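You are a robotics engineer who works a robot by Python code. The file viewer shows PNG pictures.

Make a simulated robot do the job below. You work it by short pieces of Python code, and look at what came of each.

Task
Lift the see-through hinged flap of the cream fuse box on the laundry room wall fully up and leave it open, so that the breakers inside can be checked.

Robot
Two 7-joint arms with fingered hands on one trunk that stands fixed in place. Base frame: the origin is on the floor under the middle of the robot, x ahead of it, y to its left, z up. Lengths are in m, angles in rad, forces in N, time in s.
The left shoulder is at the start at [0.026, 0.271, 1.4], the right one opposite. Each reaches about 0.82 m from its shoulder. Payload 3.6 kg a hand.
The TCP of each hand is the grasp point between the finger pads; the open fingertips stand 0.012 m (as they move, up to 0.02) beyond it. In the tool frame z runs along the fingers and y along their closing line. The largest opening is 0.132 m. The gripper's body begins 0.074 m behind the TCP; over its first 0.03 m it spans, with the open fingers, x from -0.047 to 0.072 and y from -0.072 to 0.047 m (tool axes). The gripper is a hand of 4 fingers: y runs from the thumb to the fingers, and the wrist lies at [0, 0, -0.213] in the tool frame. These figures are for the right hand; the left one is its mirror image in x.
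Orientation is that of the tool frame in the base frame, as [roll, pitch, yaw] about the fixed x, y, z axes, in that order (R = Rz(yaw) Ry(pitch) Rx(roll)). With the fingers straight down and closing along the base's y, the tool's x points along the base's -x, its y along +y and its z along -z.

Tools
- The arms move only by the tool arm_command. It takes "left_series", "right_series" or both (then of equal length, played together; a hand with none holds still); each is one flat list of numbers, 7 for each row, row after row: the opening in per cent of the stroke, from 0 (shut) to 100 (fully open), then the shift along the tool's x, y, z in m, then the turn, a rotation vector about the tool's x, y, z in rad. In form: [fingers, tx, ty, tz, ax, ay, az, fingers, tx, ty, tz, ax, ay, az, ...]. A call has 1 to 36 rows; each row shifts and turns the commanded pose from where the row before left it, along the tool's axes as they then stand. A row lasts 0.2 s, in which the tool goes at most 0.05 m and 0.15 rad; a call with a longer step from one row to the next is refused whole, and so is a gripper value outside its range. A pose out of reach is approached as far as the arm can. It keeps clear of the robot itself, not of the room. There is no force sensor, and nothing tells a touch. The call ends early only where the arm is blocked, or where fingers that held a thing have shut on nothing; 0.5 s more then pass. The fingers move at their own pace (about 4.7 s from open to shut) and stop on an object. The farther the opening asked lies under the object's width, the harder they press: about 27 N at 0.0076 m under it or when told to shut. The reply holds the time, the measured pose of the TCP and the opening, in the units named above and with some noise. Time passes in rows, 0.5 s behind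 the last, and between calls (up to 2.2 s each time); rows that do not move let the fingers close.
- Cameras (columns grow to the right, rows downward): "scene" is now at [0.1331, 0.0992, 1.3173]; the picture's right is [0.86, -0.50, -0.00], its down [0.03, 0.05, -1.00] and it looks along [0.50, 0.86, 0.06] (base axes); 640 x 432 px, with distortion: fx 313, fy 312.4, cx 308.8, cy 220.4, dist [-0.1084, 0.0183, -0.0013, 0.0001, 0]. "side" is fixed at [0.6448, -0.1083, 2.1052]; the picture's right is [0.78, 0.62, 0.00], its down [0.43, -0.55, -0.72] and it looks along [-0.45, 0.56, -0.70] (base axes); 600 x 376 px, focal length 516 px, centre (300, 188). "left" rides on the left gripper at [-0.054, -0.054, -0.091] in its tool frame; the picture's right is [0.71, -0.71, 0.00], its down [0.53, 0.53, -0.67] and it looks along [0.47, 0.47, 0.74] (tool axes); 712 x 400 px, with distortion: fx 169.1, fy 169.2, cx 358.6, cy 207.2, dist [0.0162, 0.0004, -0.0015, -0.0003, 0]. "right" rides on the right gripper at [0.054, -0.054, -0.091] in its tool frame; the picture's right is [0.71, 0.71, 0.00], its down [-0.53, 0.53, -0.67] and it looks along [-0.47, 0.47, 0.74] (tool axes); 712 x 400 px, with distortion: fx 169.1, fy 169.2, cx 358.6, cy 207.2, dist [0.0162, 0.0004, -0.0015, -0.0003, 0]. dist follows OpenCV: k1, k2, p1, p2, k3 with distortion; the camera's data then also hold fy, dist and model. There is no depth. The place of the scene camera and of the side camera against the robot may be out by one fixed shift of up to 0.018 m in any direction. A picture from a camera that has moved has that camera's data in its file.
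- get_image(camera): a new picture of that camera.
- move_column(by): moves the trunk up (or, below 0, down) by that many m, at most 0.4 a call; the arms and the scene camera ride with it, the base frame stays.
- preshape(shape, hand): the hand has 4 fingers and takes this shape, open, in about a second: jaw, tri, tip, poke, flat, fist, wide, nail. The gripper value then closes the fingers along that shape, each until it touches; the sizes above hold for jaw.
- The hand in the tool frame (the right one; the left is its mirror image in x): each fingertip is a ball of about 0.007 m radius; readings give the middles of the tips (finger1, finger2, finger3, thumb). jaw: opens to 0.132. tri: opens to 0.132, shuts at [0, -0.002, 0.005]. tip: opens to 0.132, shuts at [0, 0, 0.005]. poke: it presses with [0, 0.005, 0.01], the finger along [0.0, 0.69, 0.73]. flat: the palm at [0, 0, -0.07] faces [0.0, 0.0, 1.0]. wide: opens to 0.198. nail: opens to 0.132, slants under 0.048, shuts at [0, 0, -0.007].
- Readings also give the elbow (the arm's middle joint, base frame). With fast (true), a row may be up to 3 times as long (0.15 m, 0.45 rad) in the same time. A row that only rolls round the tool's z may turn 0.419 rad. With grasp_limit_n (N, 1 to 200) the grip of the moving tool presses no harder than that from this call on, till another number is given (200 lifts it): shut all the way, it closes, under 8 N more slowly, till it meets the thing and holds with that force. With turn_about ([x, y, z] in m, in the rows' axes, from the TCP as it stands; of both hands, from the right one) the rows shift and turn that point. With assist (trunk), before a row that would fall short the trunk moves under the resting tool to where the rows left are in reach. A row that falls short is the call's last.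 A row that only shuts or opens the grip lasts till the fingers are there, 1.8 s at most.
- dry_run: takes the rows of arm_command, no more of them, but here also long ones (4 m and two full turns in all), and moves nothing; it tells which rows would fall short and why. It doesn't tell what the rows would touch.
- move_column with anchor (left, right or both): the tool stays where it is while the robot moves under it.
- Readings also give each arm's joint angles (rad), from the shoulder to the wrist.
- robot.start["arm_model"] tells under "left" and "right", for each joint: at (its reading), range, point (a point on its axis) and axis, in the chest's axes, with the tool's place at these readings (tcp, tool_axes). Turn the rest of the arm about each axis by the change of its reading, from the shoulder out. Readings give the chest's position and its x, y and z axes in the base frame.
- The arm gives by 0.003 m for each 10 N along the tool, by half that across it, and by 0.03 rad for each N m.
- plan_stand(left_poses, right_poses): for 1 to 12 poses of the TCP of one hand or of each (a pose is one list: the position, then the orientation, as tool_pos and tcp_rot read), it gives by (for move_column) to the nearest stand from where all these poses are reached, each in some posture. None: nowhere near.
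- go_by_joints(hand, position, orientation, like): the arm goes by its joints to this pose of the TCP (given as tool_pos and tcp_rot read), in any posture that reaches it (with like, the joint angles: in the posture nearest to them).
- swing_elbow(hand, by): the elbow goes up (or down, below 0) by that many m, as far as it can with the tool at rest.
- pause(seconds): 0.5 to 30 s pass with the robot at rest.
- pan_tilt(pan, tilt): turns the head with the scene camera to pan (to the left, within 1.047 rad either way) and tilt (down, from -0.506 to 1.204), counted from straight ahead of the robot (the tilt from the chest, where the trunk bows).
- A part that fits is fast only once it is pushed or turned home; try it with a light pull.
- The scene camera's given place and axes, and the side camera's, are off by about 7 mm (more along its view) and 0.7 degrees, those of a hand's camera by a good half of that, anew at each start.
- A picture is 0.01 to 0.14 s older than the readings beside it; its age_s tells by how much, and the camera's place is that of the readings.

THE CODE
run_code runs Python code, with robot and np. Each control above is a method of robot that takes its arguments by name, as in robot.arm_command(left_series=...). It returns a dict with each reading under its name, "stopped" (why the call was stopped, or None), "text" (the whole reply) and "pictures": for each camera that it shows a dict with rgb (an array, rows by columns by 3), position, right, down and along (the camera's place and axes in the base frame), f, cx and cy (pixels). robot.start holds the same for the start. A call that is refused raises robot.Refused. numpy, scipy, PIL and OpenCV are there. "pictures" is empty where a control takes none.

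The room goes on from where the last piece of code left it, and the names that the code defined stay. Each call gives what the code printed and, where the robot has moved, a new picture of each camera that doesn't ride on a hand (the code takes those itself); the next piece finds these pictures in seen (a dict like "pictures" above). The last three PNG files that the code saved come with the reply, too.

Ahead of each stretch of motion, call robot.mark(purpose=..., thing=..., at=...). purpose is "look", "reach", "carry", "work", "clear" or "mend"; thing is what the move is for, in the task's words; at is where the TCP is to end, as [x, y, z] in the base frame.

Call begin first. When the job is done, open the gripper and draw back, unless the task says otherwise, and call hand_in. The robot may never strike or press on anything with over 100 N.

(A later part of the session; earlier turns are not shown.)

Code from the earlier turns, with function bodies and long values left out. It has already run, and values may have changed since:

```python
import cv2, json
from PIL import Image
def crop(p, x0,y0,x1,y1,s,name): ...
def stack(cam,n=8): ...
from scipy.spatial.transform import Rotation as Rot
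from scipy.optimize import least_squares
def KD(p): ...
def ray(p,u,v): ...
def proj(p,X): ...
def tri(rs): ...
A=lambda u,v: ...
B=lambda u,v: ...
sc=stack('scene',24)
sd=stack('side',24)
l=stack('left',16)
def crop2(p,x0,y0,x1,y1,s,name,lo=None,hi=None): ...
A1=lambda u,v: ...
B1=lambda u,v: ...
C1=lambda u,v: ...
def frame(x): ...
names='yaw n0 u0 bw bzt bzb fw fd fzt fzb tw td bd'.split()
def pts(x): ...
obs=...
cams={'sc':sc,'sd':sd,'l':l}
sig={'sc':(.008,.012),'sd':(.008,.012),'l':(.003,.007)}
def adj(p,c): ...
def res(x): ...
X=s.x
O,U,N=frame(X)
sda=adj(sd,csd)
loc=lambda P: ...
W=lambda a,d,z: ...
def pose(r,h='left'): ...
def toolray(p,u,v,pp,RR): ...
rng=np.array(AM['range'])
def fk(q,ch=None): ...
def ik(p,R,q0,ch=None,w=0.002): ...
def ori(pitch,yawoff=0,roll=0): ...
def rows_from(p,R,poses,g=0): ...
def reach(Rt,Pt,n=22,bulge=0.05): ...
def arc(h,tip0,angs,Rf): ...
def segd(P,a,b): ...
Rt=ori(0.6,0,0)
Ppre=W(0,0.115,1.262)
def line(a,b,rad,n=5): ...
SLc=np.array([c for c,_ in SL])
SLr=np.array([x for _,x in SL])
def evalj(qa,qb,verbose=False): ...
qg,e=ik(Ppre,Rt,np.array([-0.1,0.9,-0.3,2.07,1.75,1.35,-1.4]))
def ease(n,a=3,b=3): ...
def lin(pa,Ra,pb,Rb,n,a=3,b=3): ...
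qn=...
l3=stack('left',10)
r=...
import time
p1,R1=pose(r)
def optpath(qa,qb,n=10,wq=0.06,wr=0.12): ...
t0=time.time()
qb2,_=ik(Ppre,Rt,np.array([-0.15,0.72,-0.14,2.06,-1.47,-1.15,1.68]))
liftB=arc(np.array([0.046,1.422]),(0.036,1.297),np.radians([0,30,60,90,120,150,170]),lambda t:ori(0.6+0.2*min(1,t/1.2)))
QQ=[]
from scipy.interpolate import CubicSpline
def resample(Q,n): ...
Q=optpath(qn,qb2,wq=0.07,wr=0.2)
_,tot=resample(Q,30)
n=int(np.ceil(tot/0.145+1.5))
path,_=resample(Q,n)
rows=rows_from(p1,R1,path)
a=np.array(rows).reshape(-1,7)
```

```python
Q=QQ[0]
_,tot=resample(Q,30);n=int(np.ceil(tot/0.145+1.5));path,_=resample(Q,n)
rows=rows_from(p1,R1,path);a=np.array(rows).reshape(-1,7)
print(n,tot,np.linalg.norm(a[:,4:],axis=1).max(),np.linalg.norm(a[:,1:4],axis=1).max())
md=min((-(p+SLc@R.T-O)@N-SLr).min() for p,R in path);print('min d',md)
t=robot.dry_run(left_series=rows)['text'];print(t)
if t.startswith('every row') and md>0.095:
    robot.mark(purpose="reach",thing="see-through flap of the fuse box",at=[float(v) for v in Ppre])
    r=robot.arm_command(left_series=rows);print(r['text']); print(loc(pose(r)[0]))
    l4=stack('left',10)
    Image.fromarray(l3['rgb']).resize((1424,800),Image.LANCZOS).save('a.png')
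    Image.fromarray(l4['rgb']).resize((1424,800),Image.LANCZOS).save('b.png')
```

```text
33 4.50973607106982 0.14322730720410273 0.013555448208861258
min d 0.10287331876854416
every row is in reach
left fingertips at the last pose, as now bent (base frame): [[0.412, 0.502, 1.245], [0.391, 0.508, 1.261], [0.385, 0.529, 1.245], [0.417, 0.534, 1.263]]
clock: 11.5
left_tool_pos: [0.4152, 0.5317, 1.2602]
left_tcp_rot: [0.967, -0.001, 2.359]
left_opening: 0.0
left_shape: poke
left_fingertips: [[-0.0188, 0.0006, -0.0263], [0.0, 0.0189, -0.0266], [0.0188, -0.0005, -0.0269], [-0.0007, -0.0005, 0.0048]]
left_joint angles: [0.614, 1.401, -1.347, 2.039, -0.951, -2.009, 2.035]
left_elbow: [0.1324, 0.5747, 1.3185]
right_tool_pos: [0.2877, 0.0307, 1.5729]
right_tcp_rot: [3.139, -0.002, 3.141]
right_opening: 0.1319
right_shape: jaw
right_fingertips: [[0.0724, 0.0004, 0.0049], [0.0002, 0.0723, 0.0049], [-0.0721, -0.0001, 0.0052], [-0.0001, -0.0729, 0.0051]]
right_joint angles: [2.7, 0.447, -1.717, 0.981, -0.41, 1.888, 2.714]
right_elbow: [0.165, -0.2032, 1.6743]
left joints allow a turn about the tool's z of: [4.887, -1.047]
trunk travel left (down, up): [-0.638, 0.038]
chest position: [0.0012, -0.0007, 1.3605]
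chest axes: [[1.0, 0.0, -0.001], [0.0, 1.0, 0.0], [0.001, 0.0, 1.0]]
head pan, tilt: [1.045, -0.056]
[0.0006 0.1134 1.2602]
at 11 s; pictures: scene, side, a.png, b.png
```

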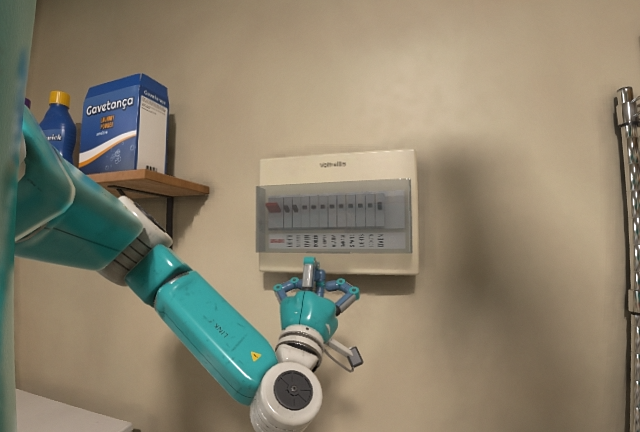

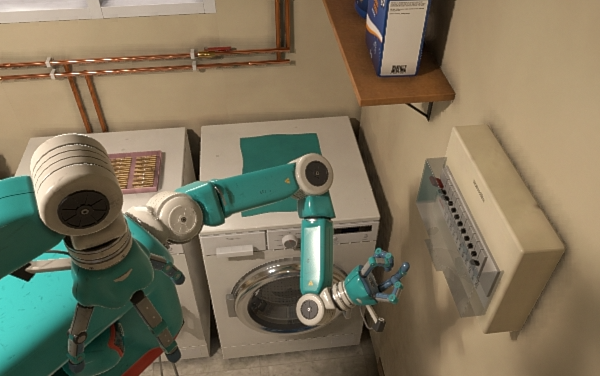

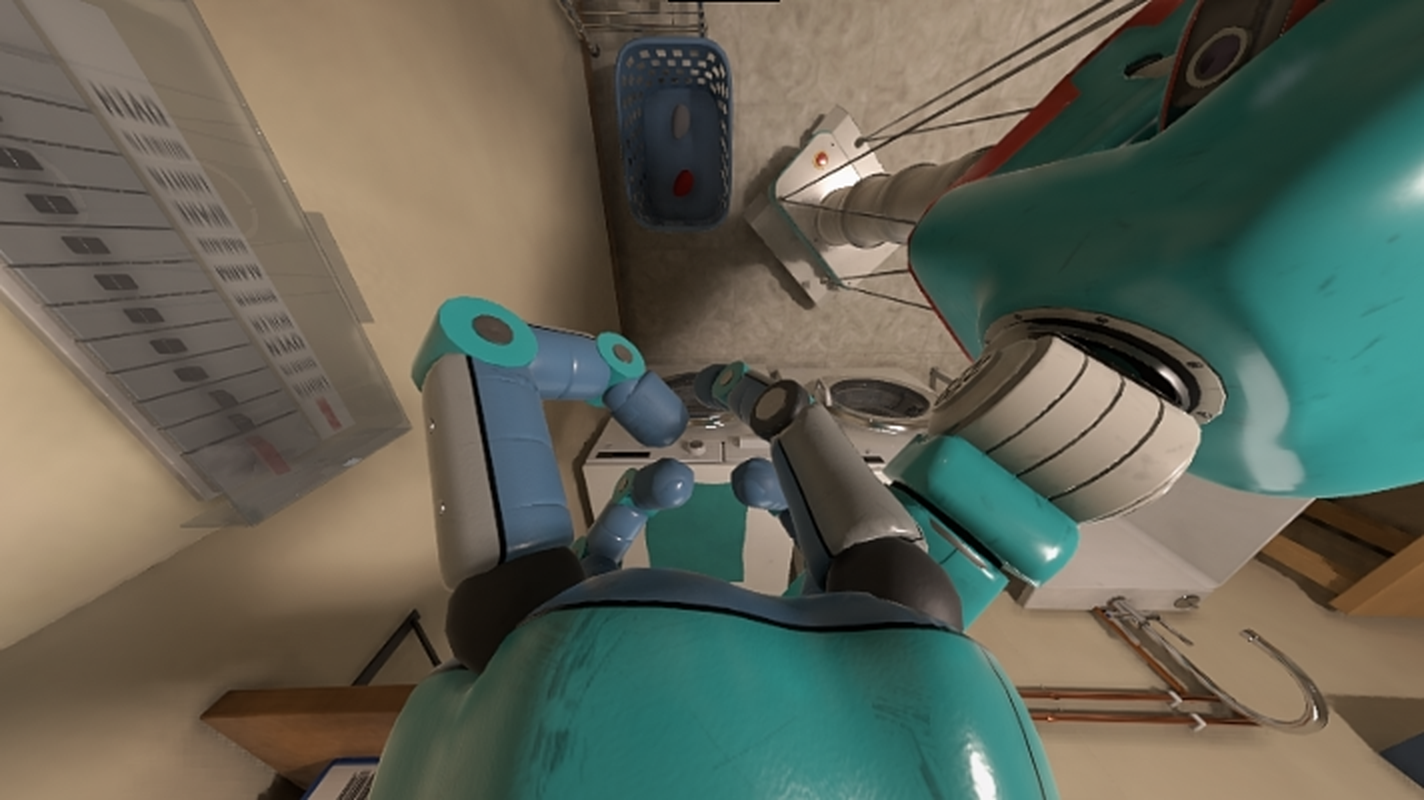

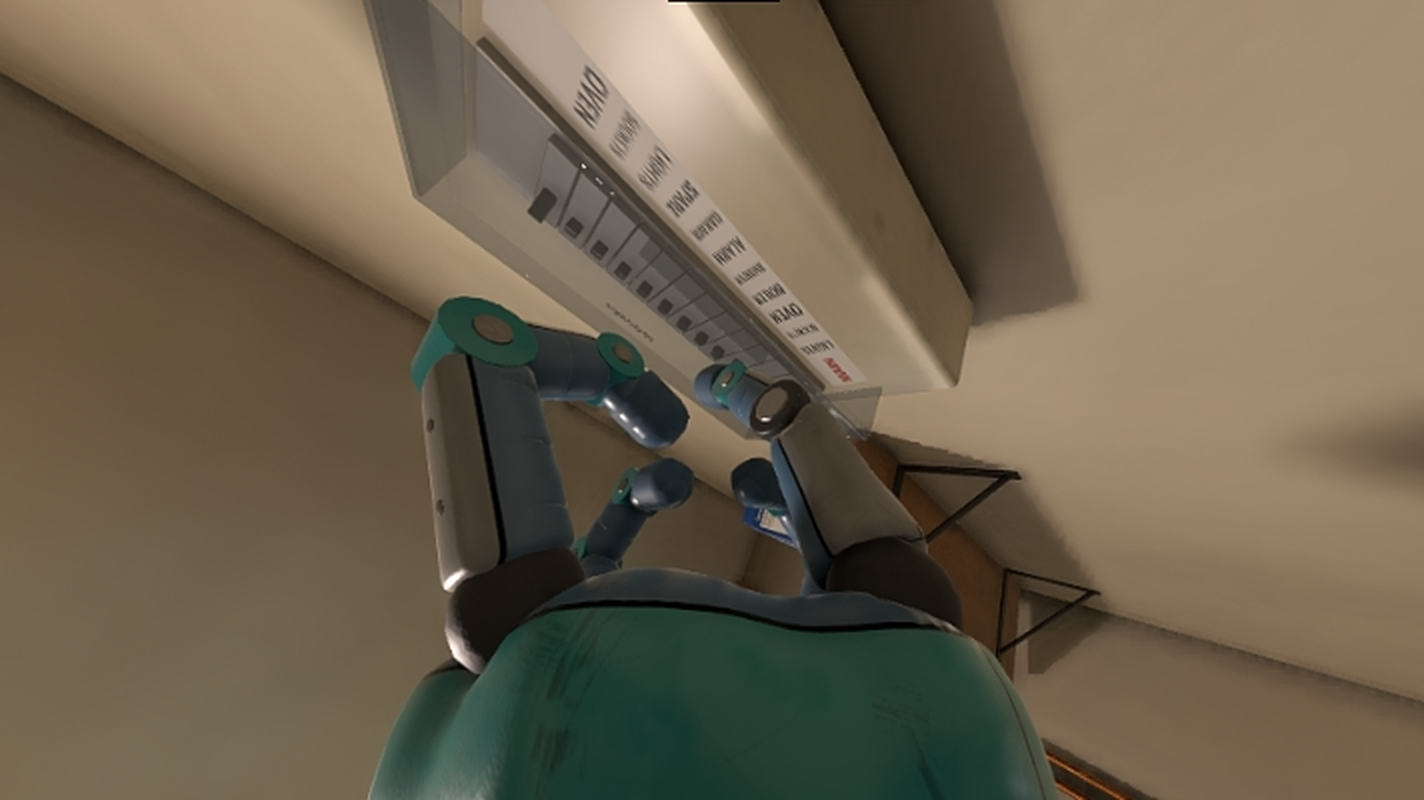

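```python
r4=r;sd4=stack('side',12);sc4=stack('scene',8);l4=stack('left',20)
crop2(l4,170,0,500,240,4,'a.png')
crop2(l3,60,80,230,290,6,'b.png')
crop2(sd4,340,230,470,340,9,'c.png')
Pn=pts(X)
for k in Pn: print(k,np.round((proj(l4,Pn[k])[0]+.5-[170,0])*4),np.round((proj(l3,Pn[k])[0]+.5-[60,80])*6))
p4,R4=pose(r4);tipw=p4+R4@np.array(r4['left_fingertips'][3])
print((proj(sda,tipw)[0]+.5-[340,230])*9,(proj(l4,tipw)[0]+.5-[170,0])*4)
```

```text
boxTL [799. 822.] [-382. 1500.]
boxTR [245. 383.] [-154582.  -69955.]
boxBR [  133. -1101.] [ 198. -451.]
boxBL [1256.  777.] [854. 793.]
fTL [828. 878.] [ 394. 1116.]
fTR [185. 391.] [-2480. -1726.]
fBL [1079.  879.] [877. 817.]
fBR [  82. -160.] [ 210. -464.]
bTL [860. 802.] [ 171. 1119.]
bTR [284. 301.] [-3454. -1902.]
bBR [ 290. -266.] [ -46. -479.]
bBL [1109.  771.] [736. 817.]
tabL [871. 728.] [757. 501.]
tabR [640. 506.] [596. 177.]
tiL [887. 691.] [710. 500.]
tiR [668. 466.] [541. 176.]
wTR [355. 278.] [-311011. -116918.]
wTL [841. 730.] [-903. 1523.]
[575.556  334.6962] [760.0983 780.4062]
at 11 s; pictures: a.png, b.png, c.png
```

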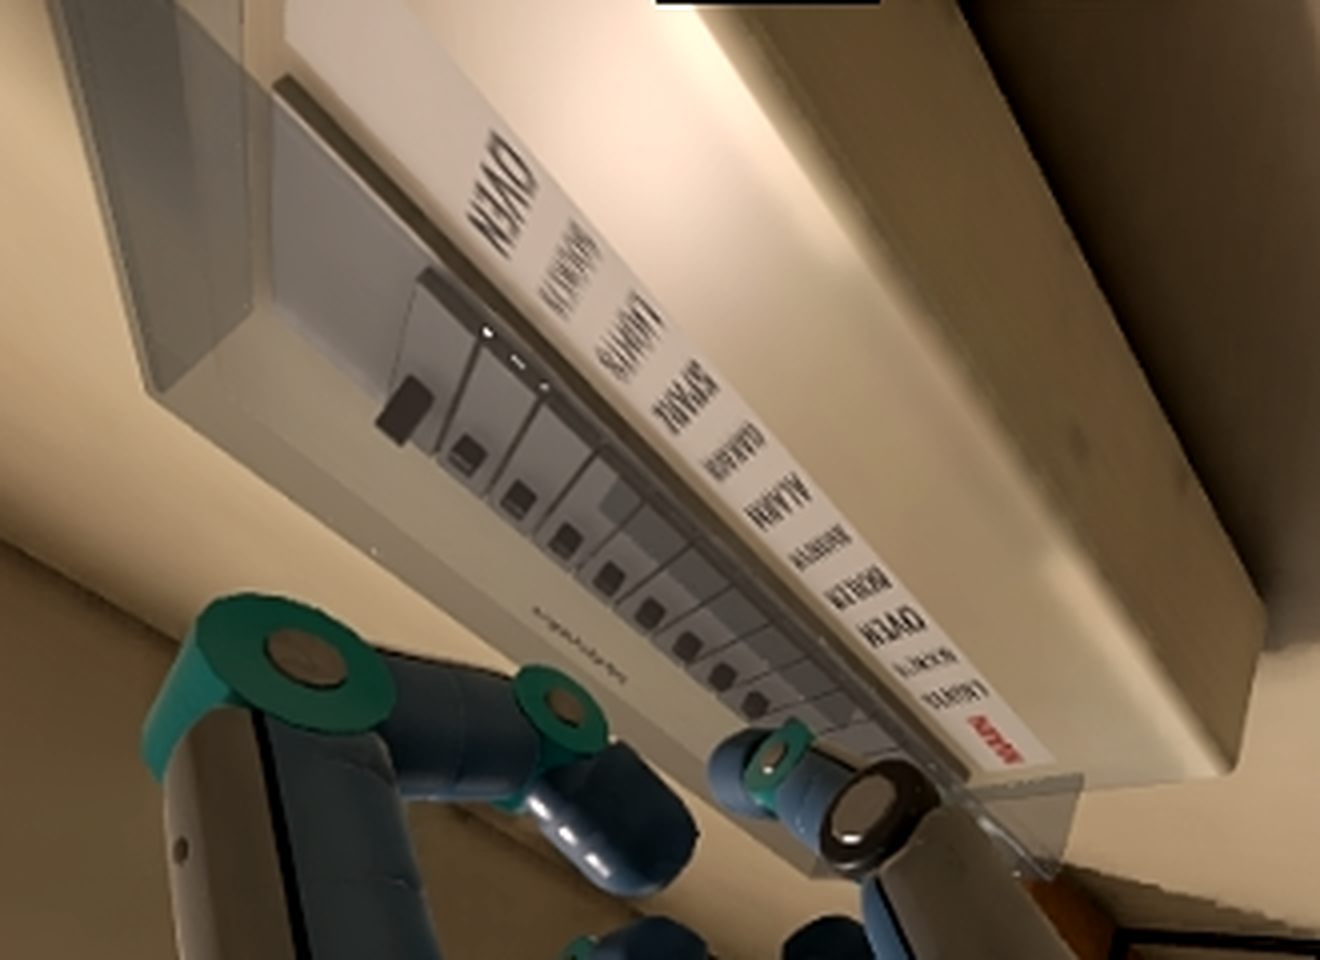

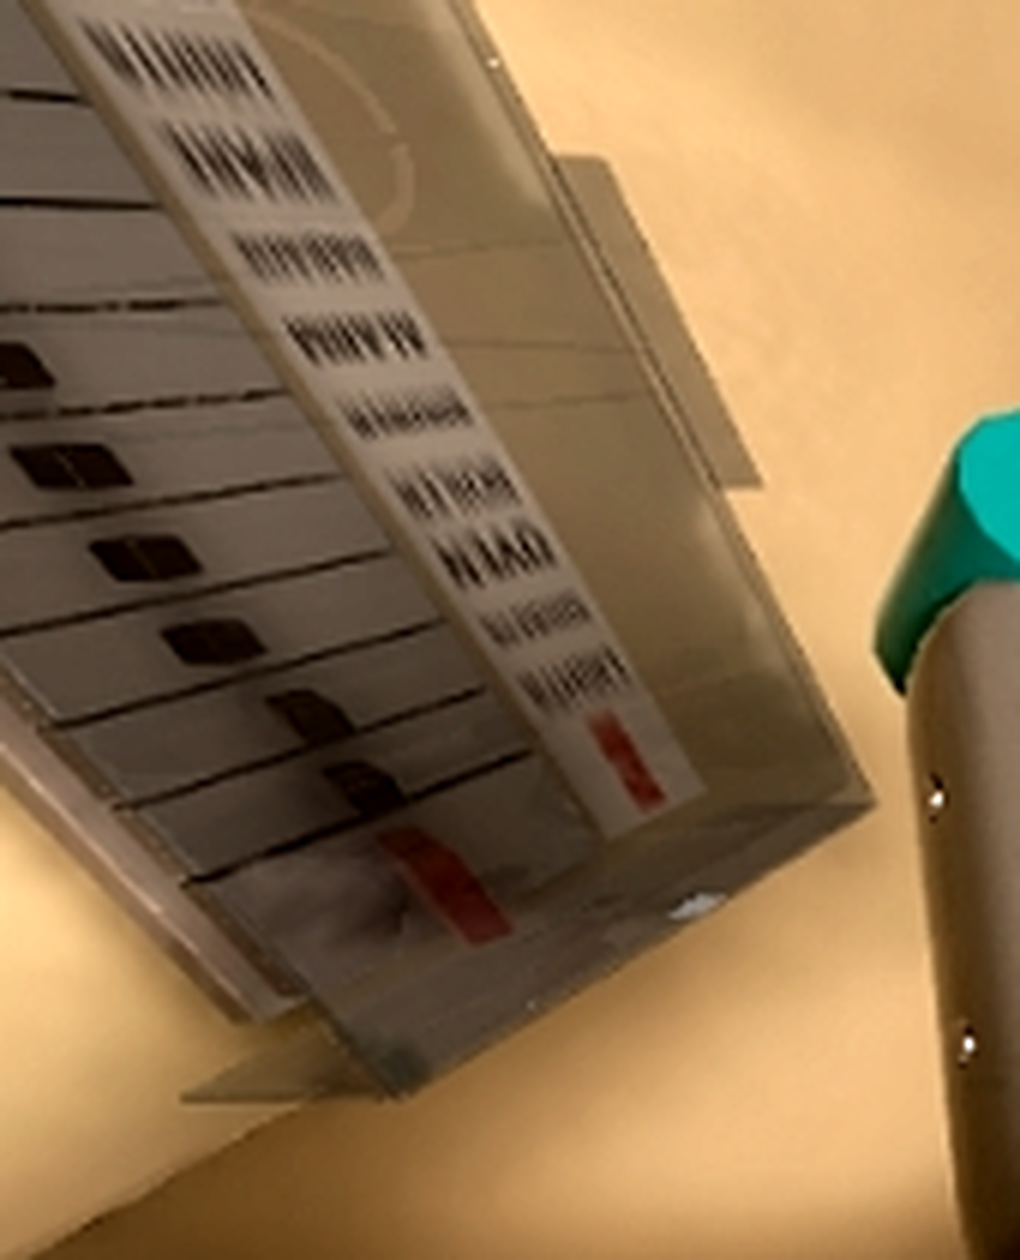

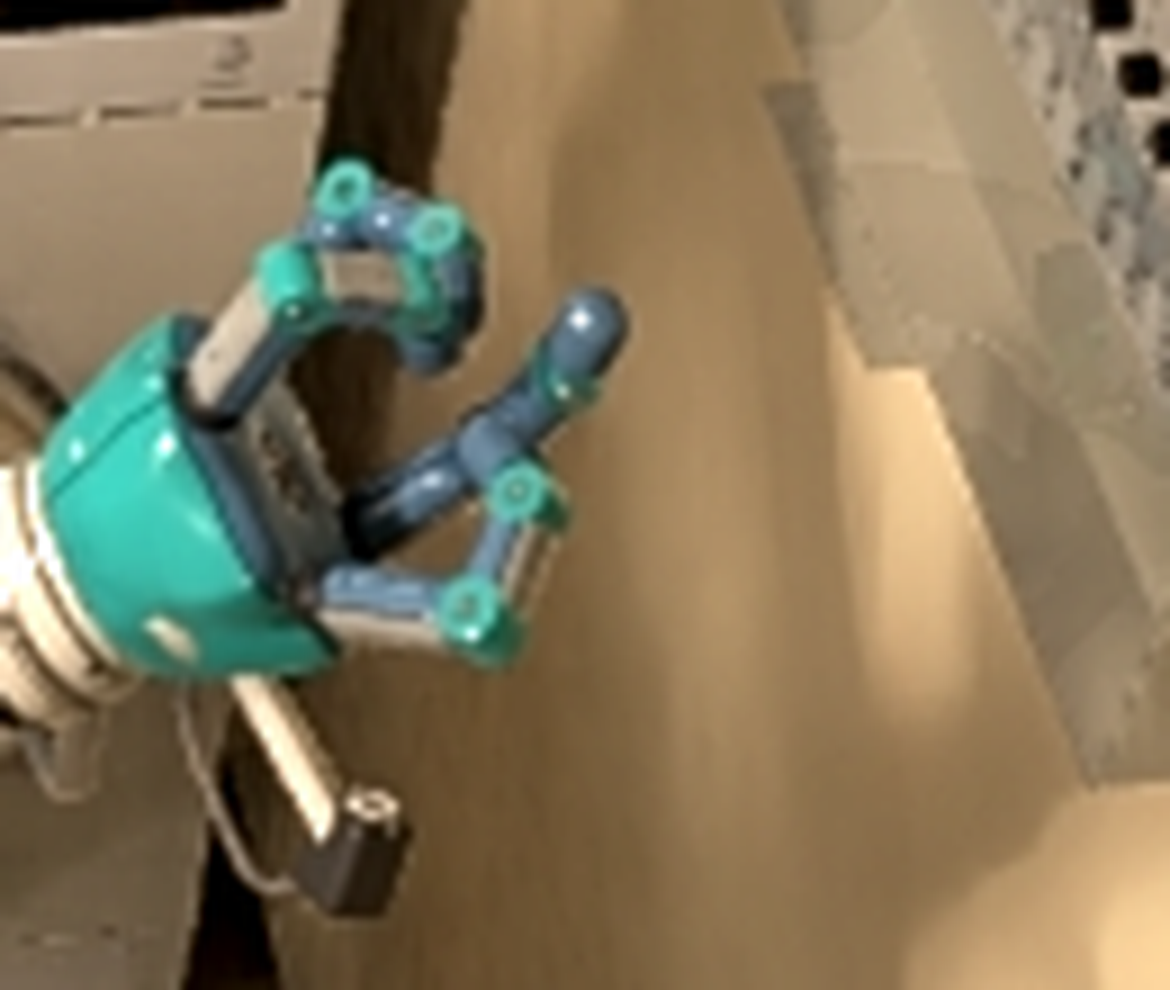

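```python
D4=lambda u,v:(170+u/4-.5,v/4-.5);D3=lambda u,v:(60+u/6-.5,80+v/6-.5);S4=lambda u,v:(340+u/9-.5,230+v/9-.5)
obs2=obs+[('l4','fTR',D4(146,390)),('l4','bTR',D4(250,311)),('l4','fTL',D4(815,880)),('l4','fBL',D4(1055,878)),('l4','bBL',D4(1084,773)),('l4','boxBL',D4(1232,776)),
('l3','fBL',D3(879,803)),('l3','fTL',D3(402,1103)),('l3','bTL',D3(178,1102)),('l3','tabL',D3(764,488)),('l3','tabR',D3(606,157)),('l3','tiL',D3(720,489)),('l3','tiR',D3(552,155)),
('sd','tip',S4(588,325)),('l4','tip',D4(752,772))]
def adjh(p,c):
    M=np.stack([p['right'],p['down'],p['along']],1);return adj(p,np.r_[M@c[:3],M@c[3:]])
def res2(x):
    Pn=pts(x);Pn['tip']=tipw;r=[]
    cs={'sc':adj(sc,x[13:19]),'sd':adj(sd,x[19:25])}
    for i,(k,p) in enumerate((('l',l),('l3',l3),('l4',l4))): cs[k]=adjh(p,x[25:31]+x[31+6*i:37+6*i])
    for c,k,uv in obs2:r+=list((proj(cs[c],Pn[k])[0]-uv)/0.6)
    for i,k in enumerate(cams):
        c=x[13+6*i:19+6*i];r+=list(c[:3]/sig[k][0])+list(c[3:]/sig[k][1])
    r+=list(x[31:]/np.tile([.0005]*3+[.002]*3,3))
    return np.array(r)
s=least_squares(res2,np.r_[X[:25],np.zeros(24)],loss='soft_l1'); X2=s.x
cov=np.linalg.inv(s.jac.T@s.jac)
for i,k in enumerate(names):print(k,round(X2[i],4),round(cov[i,i]**.5,4))
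print(X2[13:31].reshape(3,6)); print(np.round(s.fun[:2*len(obs2)]*.6,1))
O,U,N=frame(X2);sca=adj(sc,X2[13:19]);sda=adj(sd,X2[19:25]);ch=X2[25:31]
print('tip',loc(tipw))
for t in r4['left_fingertips']: print(loc(p4+R4@np.array(t)))
```

```text
yaw 0.783 0.0041
n0 0.7759 0.0011
u0 -0.0799 0.0035
bw 0.1579 0.0009
bzt 1.489 0.0015
bzb 1.2528 0.0014
fw 0.1442 0.0007
fd 0.046 0.0006
fzt 1.4232 0.001
fzb 1.2942 0.0012
tw 0.0394 0.0004
td 0.0589 0.0008
bd 0.0712 0.0014
[[ 0.0078  0.0015  0.0023  0.0043  0.0017 -0.0067]
 [ 0.0003 -0.001  -0.0041  0.0058 -0.0002 -0.0092]
 [ 0.0011  0.0018 -0.0006  0.0029  0.0009  0.0044]]
[ 0.2  0.2  0.4 -0.5 -0.6 -0.1 -0.1  0.2  0.3 -0.2 -0.2  0.2 -0.4  0.3  0.2  0.1  0.1 -0.1  0.1 -0.2 -0.6 -0.3 -1.5  0.4 -1.1  0.2  0.3 -0.3 -0.4  0.2  0.5
  0.2  0.3 -0.4 -0.2  1.6 -0.2 -0.2  0.6  0.1  1.   0.8 -0.1 -0.3 -0.3  0.   1.1  0.1 -0.3 -1.   0.6 -0.1  0.2  0.2 -0.1  0.5  0.1  0.6 -0.1 -0.1 -0.6 -0.6
 -0.3  0.3  1.6 -0.8  0.6  1.4 -0.2 -1.5 -0.8 -0.2  0.1  0.4  0.4 -0.3 -0.1  0.1  0.5  0.5 -0.2 -0.7  0.1 -0.1  0.  -0.1 -0.2  0.3 -0.5 -0.3 -0.4  0.4  0.6
 -0.2  0.   0.1]
tip [-0.0034  0.1023  1.2625]
[0.0148 0.1285 1.2457]
[-0.0039  0.1392  1.2607]
[-0.0228  0.1285  1.2445]
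[-0.0034  0.1023  1.2625]
at 11 s; pictures: none, as the robot has not moved
```

```python
print(robot.dry_run(left_series=[0]*7)['text'],tipw)
TIP=np.array([-0.0007,-0.0005,0.0048])
Rt=ori(0.6)
tp=lambda d,z,R,a=-0.002:(W(a,d,z)-R@TIP,R)
path=[tp(d,z,Rt) for d,z in [(0.092,1.264),(0.073,1.268),(0.054,1.272),(0.041,1.276),(0.0345,1.282),(0.033,1.290),(0.033,1.296),(0.033,1.298)]]
rows=rows_from(p4,R4,path)
t=robot.dry_run(left_series=rows)['text'];print(t,W(-0.002,0.033,1.298))
if t.startswith('every row'):
    robot.mark(purpose="reach",thing="see-through flap of the fuse box",at=[float(v) for v in path[-1][0]])
    r=robot.arm_command(left_series=rows)
def show(r):
    p,R=pose(r);print('stopped',r['stopped'],r['left_joint angles'],r['left_fingertips'])
    print('tips',[loc(p+R@np.array(t)) for t in r['left_fingertips']])
show(r)
l5=stack('left',8);sd5=stack('side',12);sc5=stack('scene',12)
crop2(l5,170,0,550,300,3,'a.png');crop2(sd5,380,120,580,350,5,'b.png')
```

```text
every row is in reach
left fingertips at the last pose, as now bent (base frame): [[0.412, 0.502, 1.245], [0.391, 0.508, 1.261], [0.385, 0.529, 1.245], [0.417, 0.534, 1.263]] [0.4187 0.5342 1.2625]
every row is in reach
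left fingertips at the last pose, as now bent (base frame): [[0.462, 0.55, 1.281], [0.441, 0.556, 1.296], [0.435, 0.577, 1.281], [0.467, 0.582, 1.299]] [0.4688 0.5821 1.298 ]
stopped None [0.579, 1.442, -1.133, 1.888, -0.857, -1.752, 2.087] [[-0.0188, 0.0006, -0.0263], [0.0, 0.0189, -0.0266], [0.0188, -0.0005, -0.0269], [-0.0007, -0.0005, 0.0048]]
tips [array([0.0164, 0.0606, 1.2819]), array([-0.0024,  0.0712,  1.2968]), array([-0.0212,  0.0607,  1.2806]), array([-0.0019,  0.0344,  1.2984])]
at 13 s; pictures: scene, side, a.png, b.png
```

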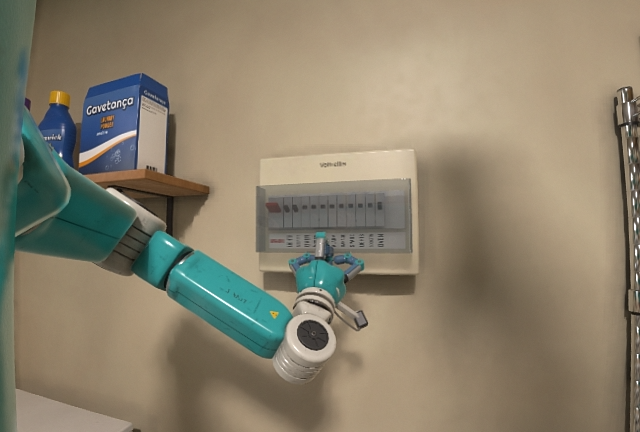

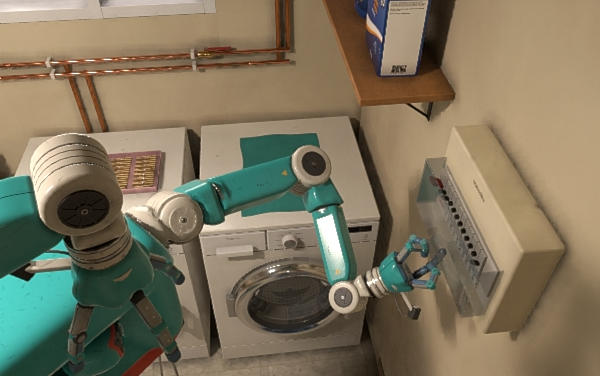

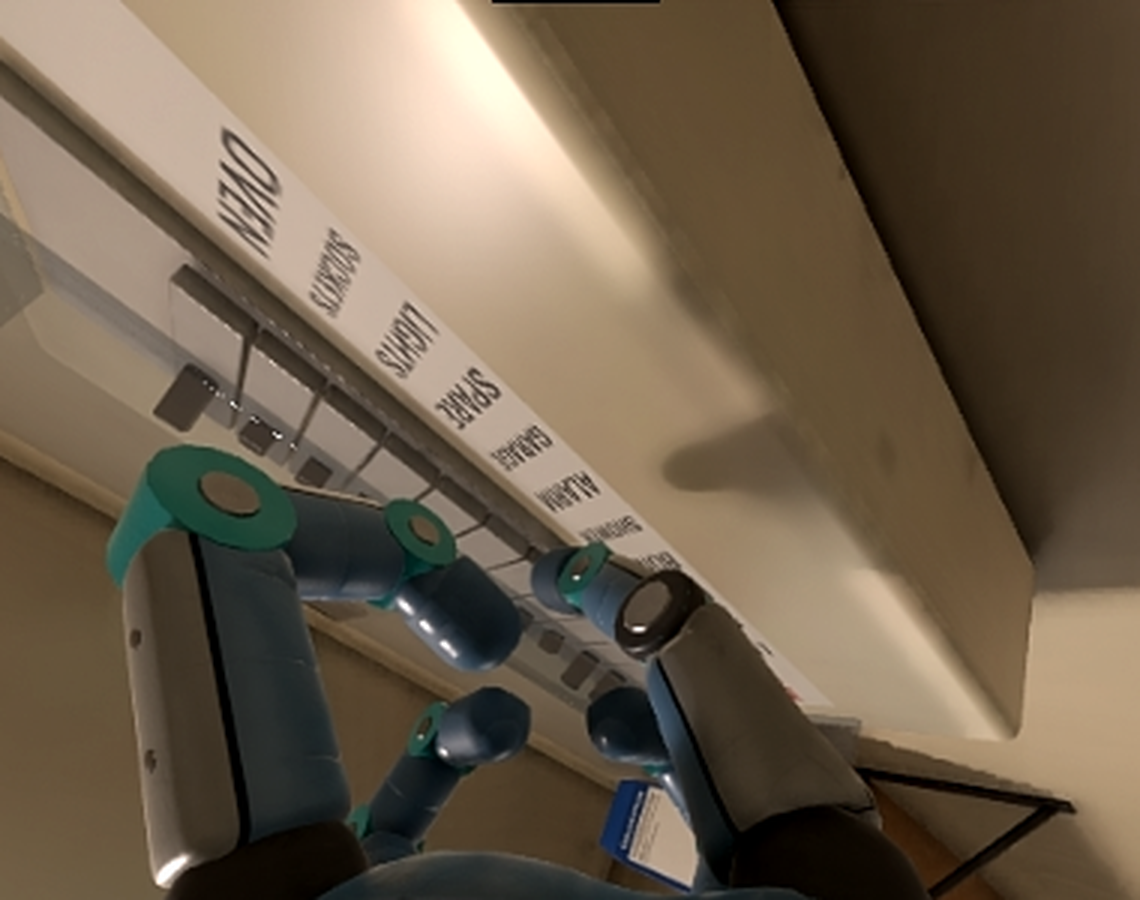

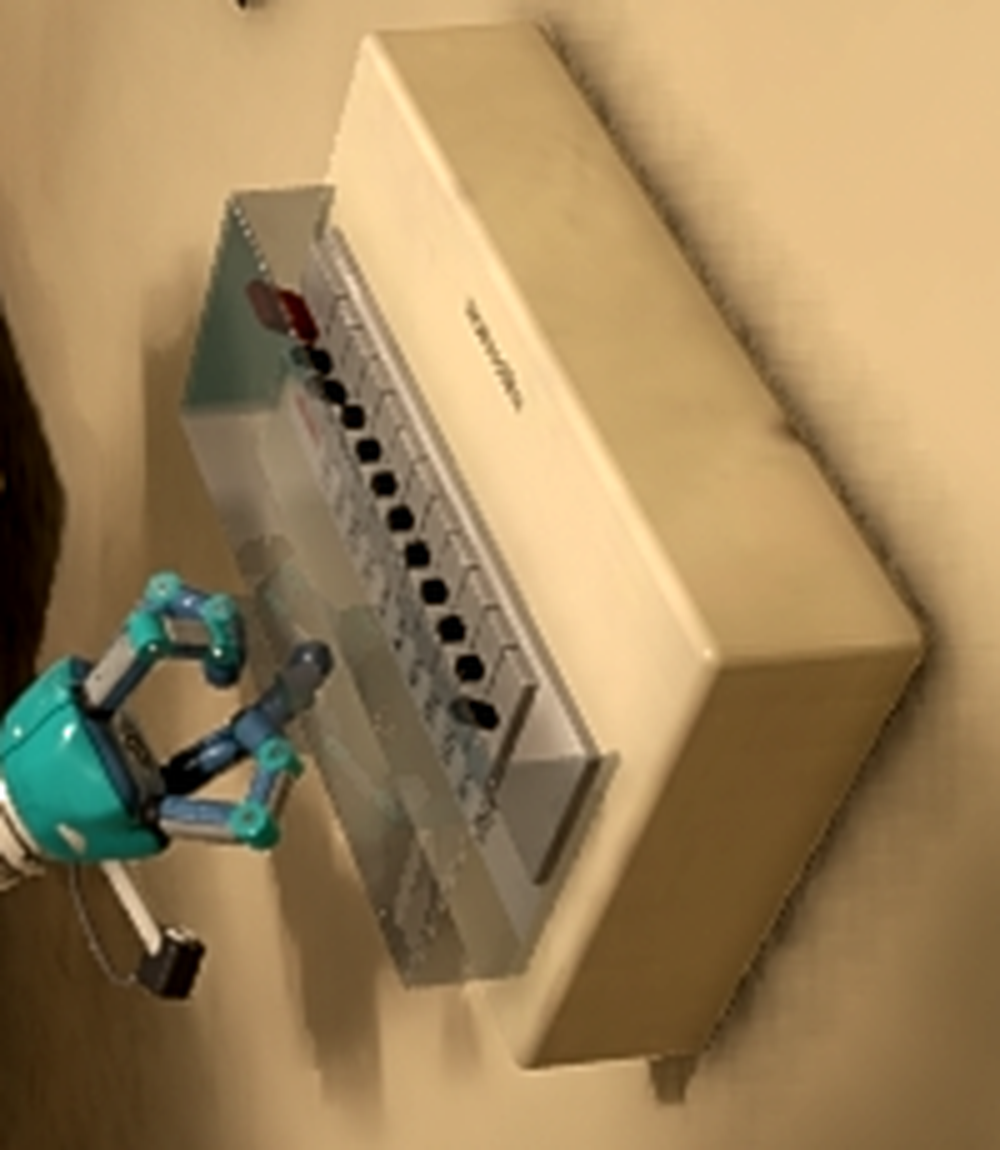

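```python
cmd=path[-1]
path=[tp(d,z,Rt) for d,z in [(0.037,1.2992),(0.043,1.3008),(0.050,1.3026),(0.056,1.304)]]
robot.mark(purpose="work",thing="see-through flap of the fuse box",at=[float(v) for v in path[-1][0]])
r=robot.arm_command(left_series=rows_from(*cmd,path));cmd=path[-1];show(r)
l6=stack('left',8);sd6=stack('side',12);sc6=stack('scene',12)
crop2(l6,170,0,550,300,3,'a.png');crop2(sd6,380,120,580,350,5,'b.png');crop(sc6,240,135,440,305,6,'c.png')
```

```text
stopped None [0.562, 1.464, -1.127, 1.986, -0.867, -1.808, 2.037] [[-0.0188, 0.0006, -0.0263], [0.0, 0.0189, -0.0266], [0.0188, -0.0005, -0.0269], [0.0003, 0.0, 0.0059]]
tips [array([0.0147, 0.0822, 1.2872]), array([-0.0041,  0.0927,  1.3022]), array([-0.0229,  0.0822,  1.2859]), array([-0.0046,  0.0552,  1.3047])]
at 15 s; pictures: scene, side, a.png, b.png, c.png
```

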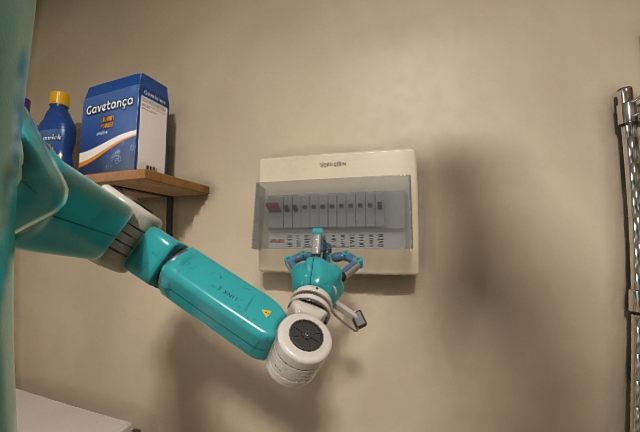

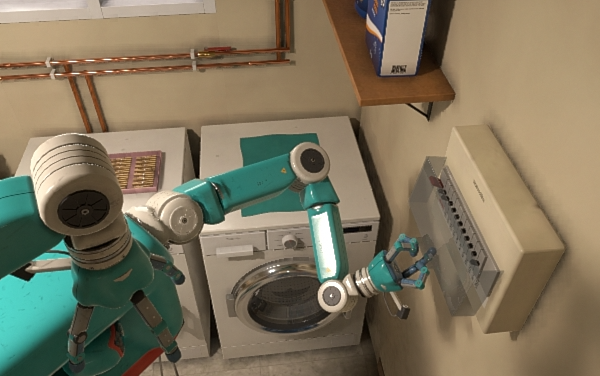

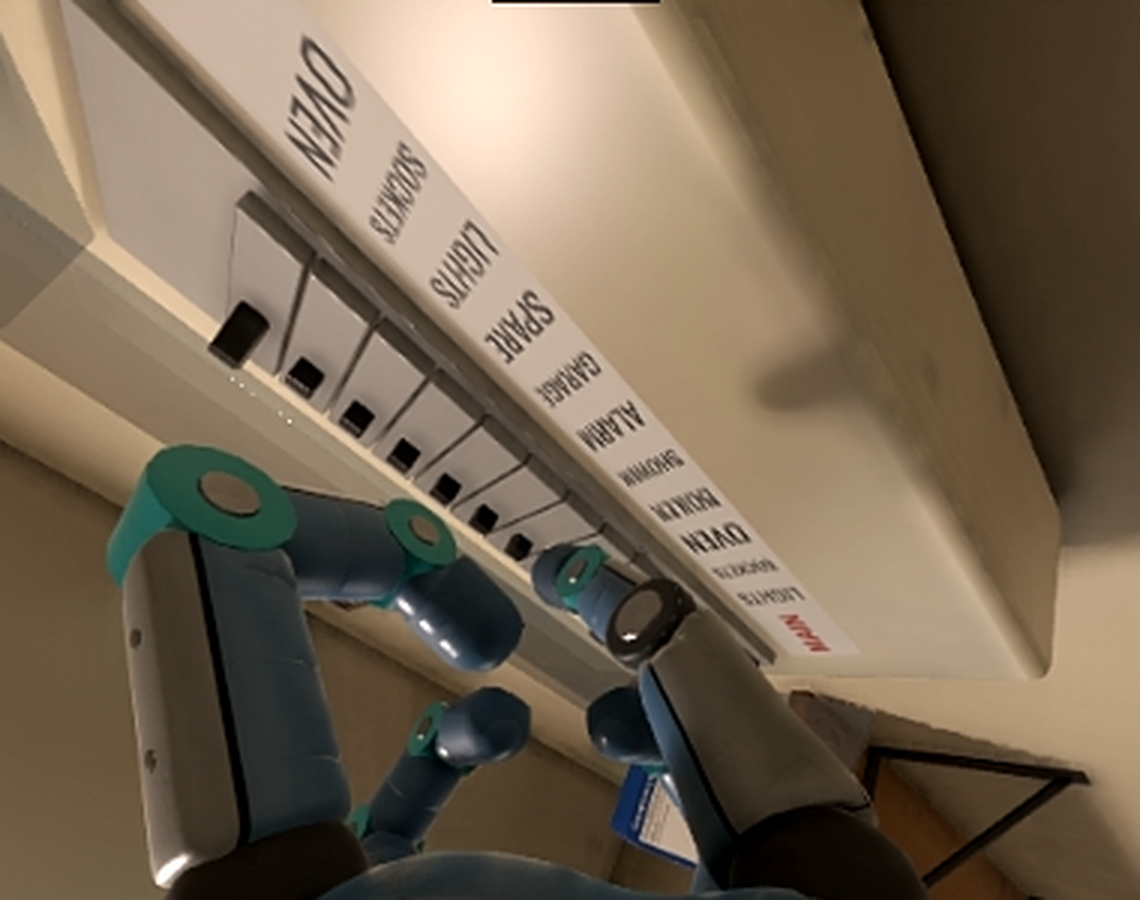

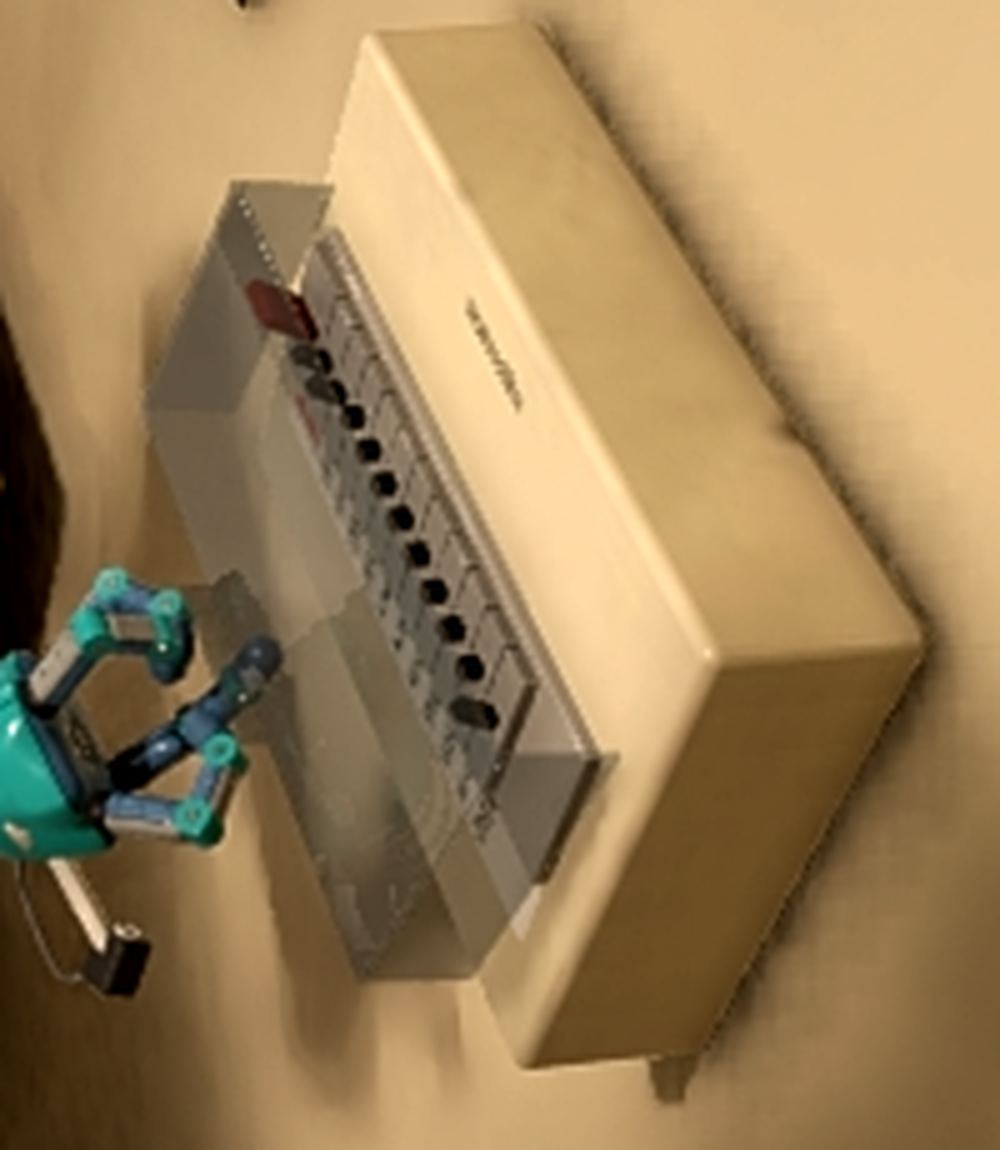

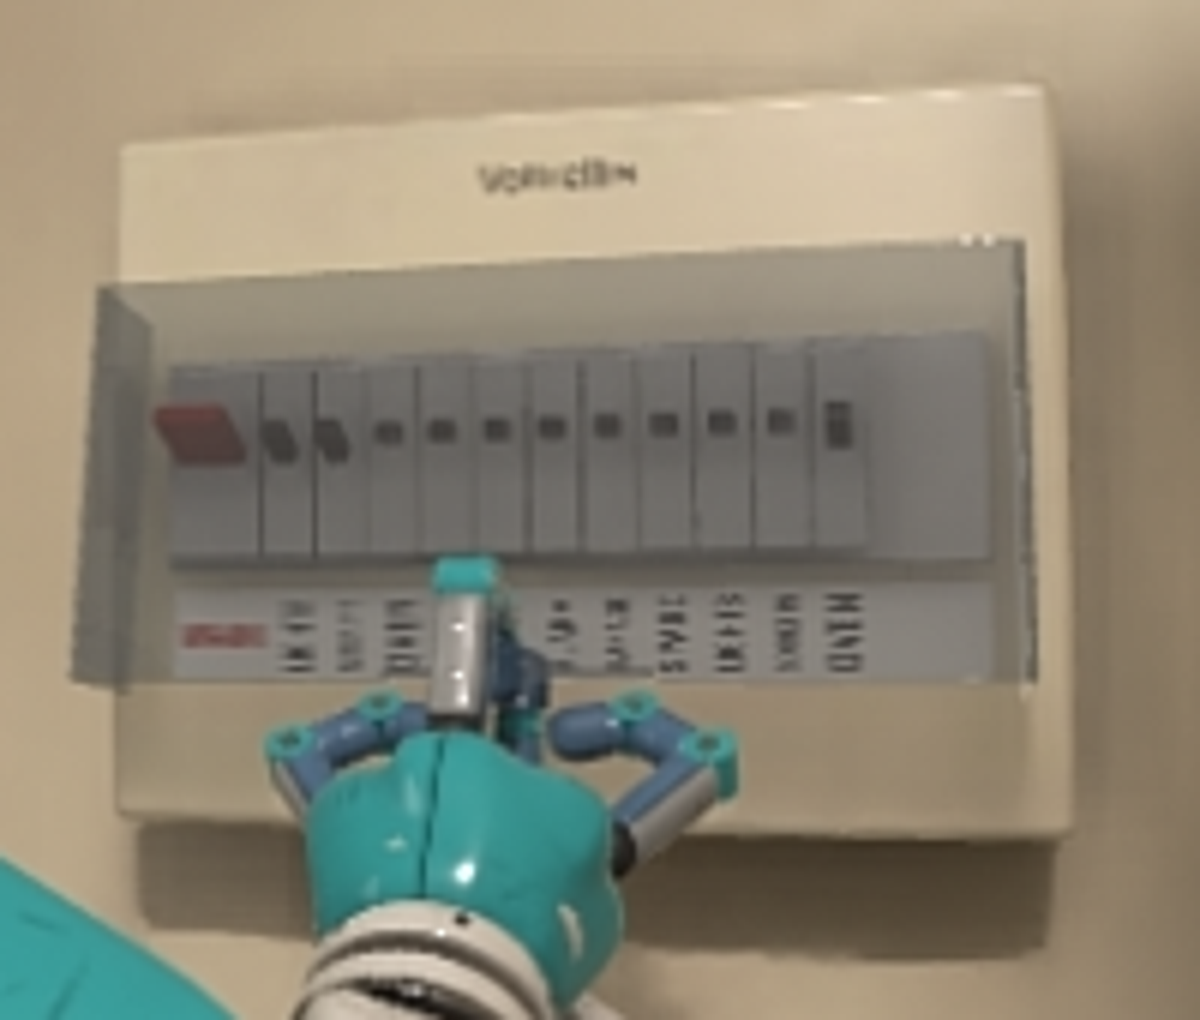

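```python
H=np.array([0.002,1.423])
def rot2(v,t,h=None):
    h=H if h is None else h
    v=np.array(v)-h;c,s_=np.cos(t),np.sin(t);return h+np.array([c*v[0]-s_*v[1],s_*v[0]+c*v[1]])
print(rot2((0.056,1.304),-np.radians(9)))
path=[]
for e in ease(16,2,3):
    t=np.radians(9+(85-9)*e);zz=1.2975+0.0065*min(1,e*4)
    path.append(tp(*rot2((0.0365,zz),t),Rt))
rows=rows_from(*cmd,path)
t=robot.dry_run(left_series=rows)['text'];print(t)
if t.startswith('every row'):
    robot.mark(purpose="work",thing="see-through flap of the fuse box",at=[float(v) for v in path[-1][0]])
    r=robot.arm_command(left_series=rows);cmd=path[-1];show(r);print('cmd tip',loc(cmd[0]+cmd[1]@TIP))
def flap_pts(t,h=None):
    fw,fd,zt,zb=X2[6:10]
    return {k+s_:W(sg*fw,*rot2(v,t,h)) for k,v in dict(fT=(fd,zt),fB=(fd,zb),bB=(0.001,zb),bT=(0.001,zt)).items() for s_,sg in(('L',-1),('R',1))}
def overlay(p,pa,box,s_,t,name,h=None):
    x0,y0,x1,y1=box
    im=np.array(Image.fromarray(p['rgb']).crop(box).resize(((x1-x0)*s_,(y1-y0)*s_),Image.LANCZOS))
    for k,P_ in flap_pts(t,h).items():
        uv=(proj(pa,P_)[0]+.5-[x0,y0])*s_;cv2.circle(im,(int(uv[0]),int(uv[1])),4,(255,0,0),1)
    Image.fromarray(im).save(name)
l7=stack('left',8);sd7=stack('side',12);sc7=stack('scene',12)
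crop2(l7,100,0,550,300,3,'a.png');overlay(sd7,sda,(350,100,580,340),5,np.radians(85),'b.png');overlay(sc7,sca,(210,110,440,290),5,np.radians(85),'c.png')
```

```text
[0.0367 1.297 ]
every row is in reach
left fingertips at the last pose, as now bent (base frame): [[0.397, 0.487, 1.43], [0.376, 0.493, 1.446], [0.37, 0.514, 1.43], [0.403, 0.52, 1.449]]
stopped None [0.663, 1.751, -0.909, 2.414, -0.604, -1.85, 1.787] [[-0.0188, 0.0006, -0.0263], [0.0, 0.0189, -0.0266], [0.0188, -0.0005, -0.0269], [0.0002, 0.0008, 0.0058]]
tips [array([0.0163, 0.1504, 1.4312]), array([-0.0025,  0.161 ,  1.4461]), array([-0.0213,  0.1505,  1.4298]), array([-0.0029,  0.1241,  1.4493])]
cmd tip [-0.002   0.1236  1.447 ]
at 18 s; pictures: scene, side, a.png, b.png, c.png
```

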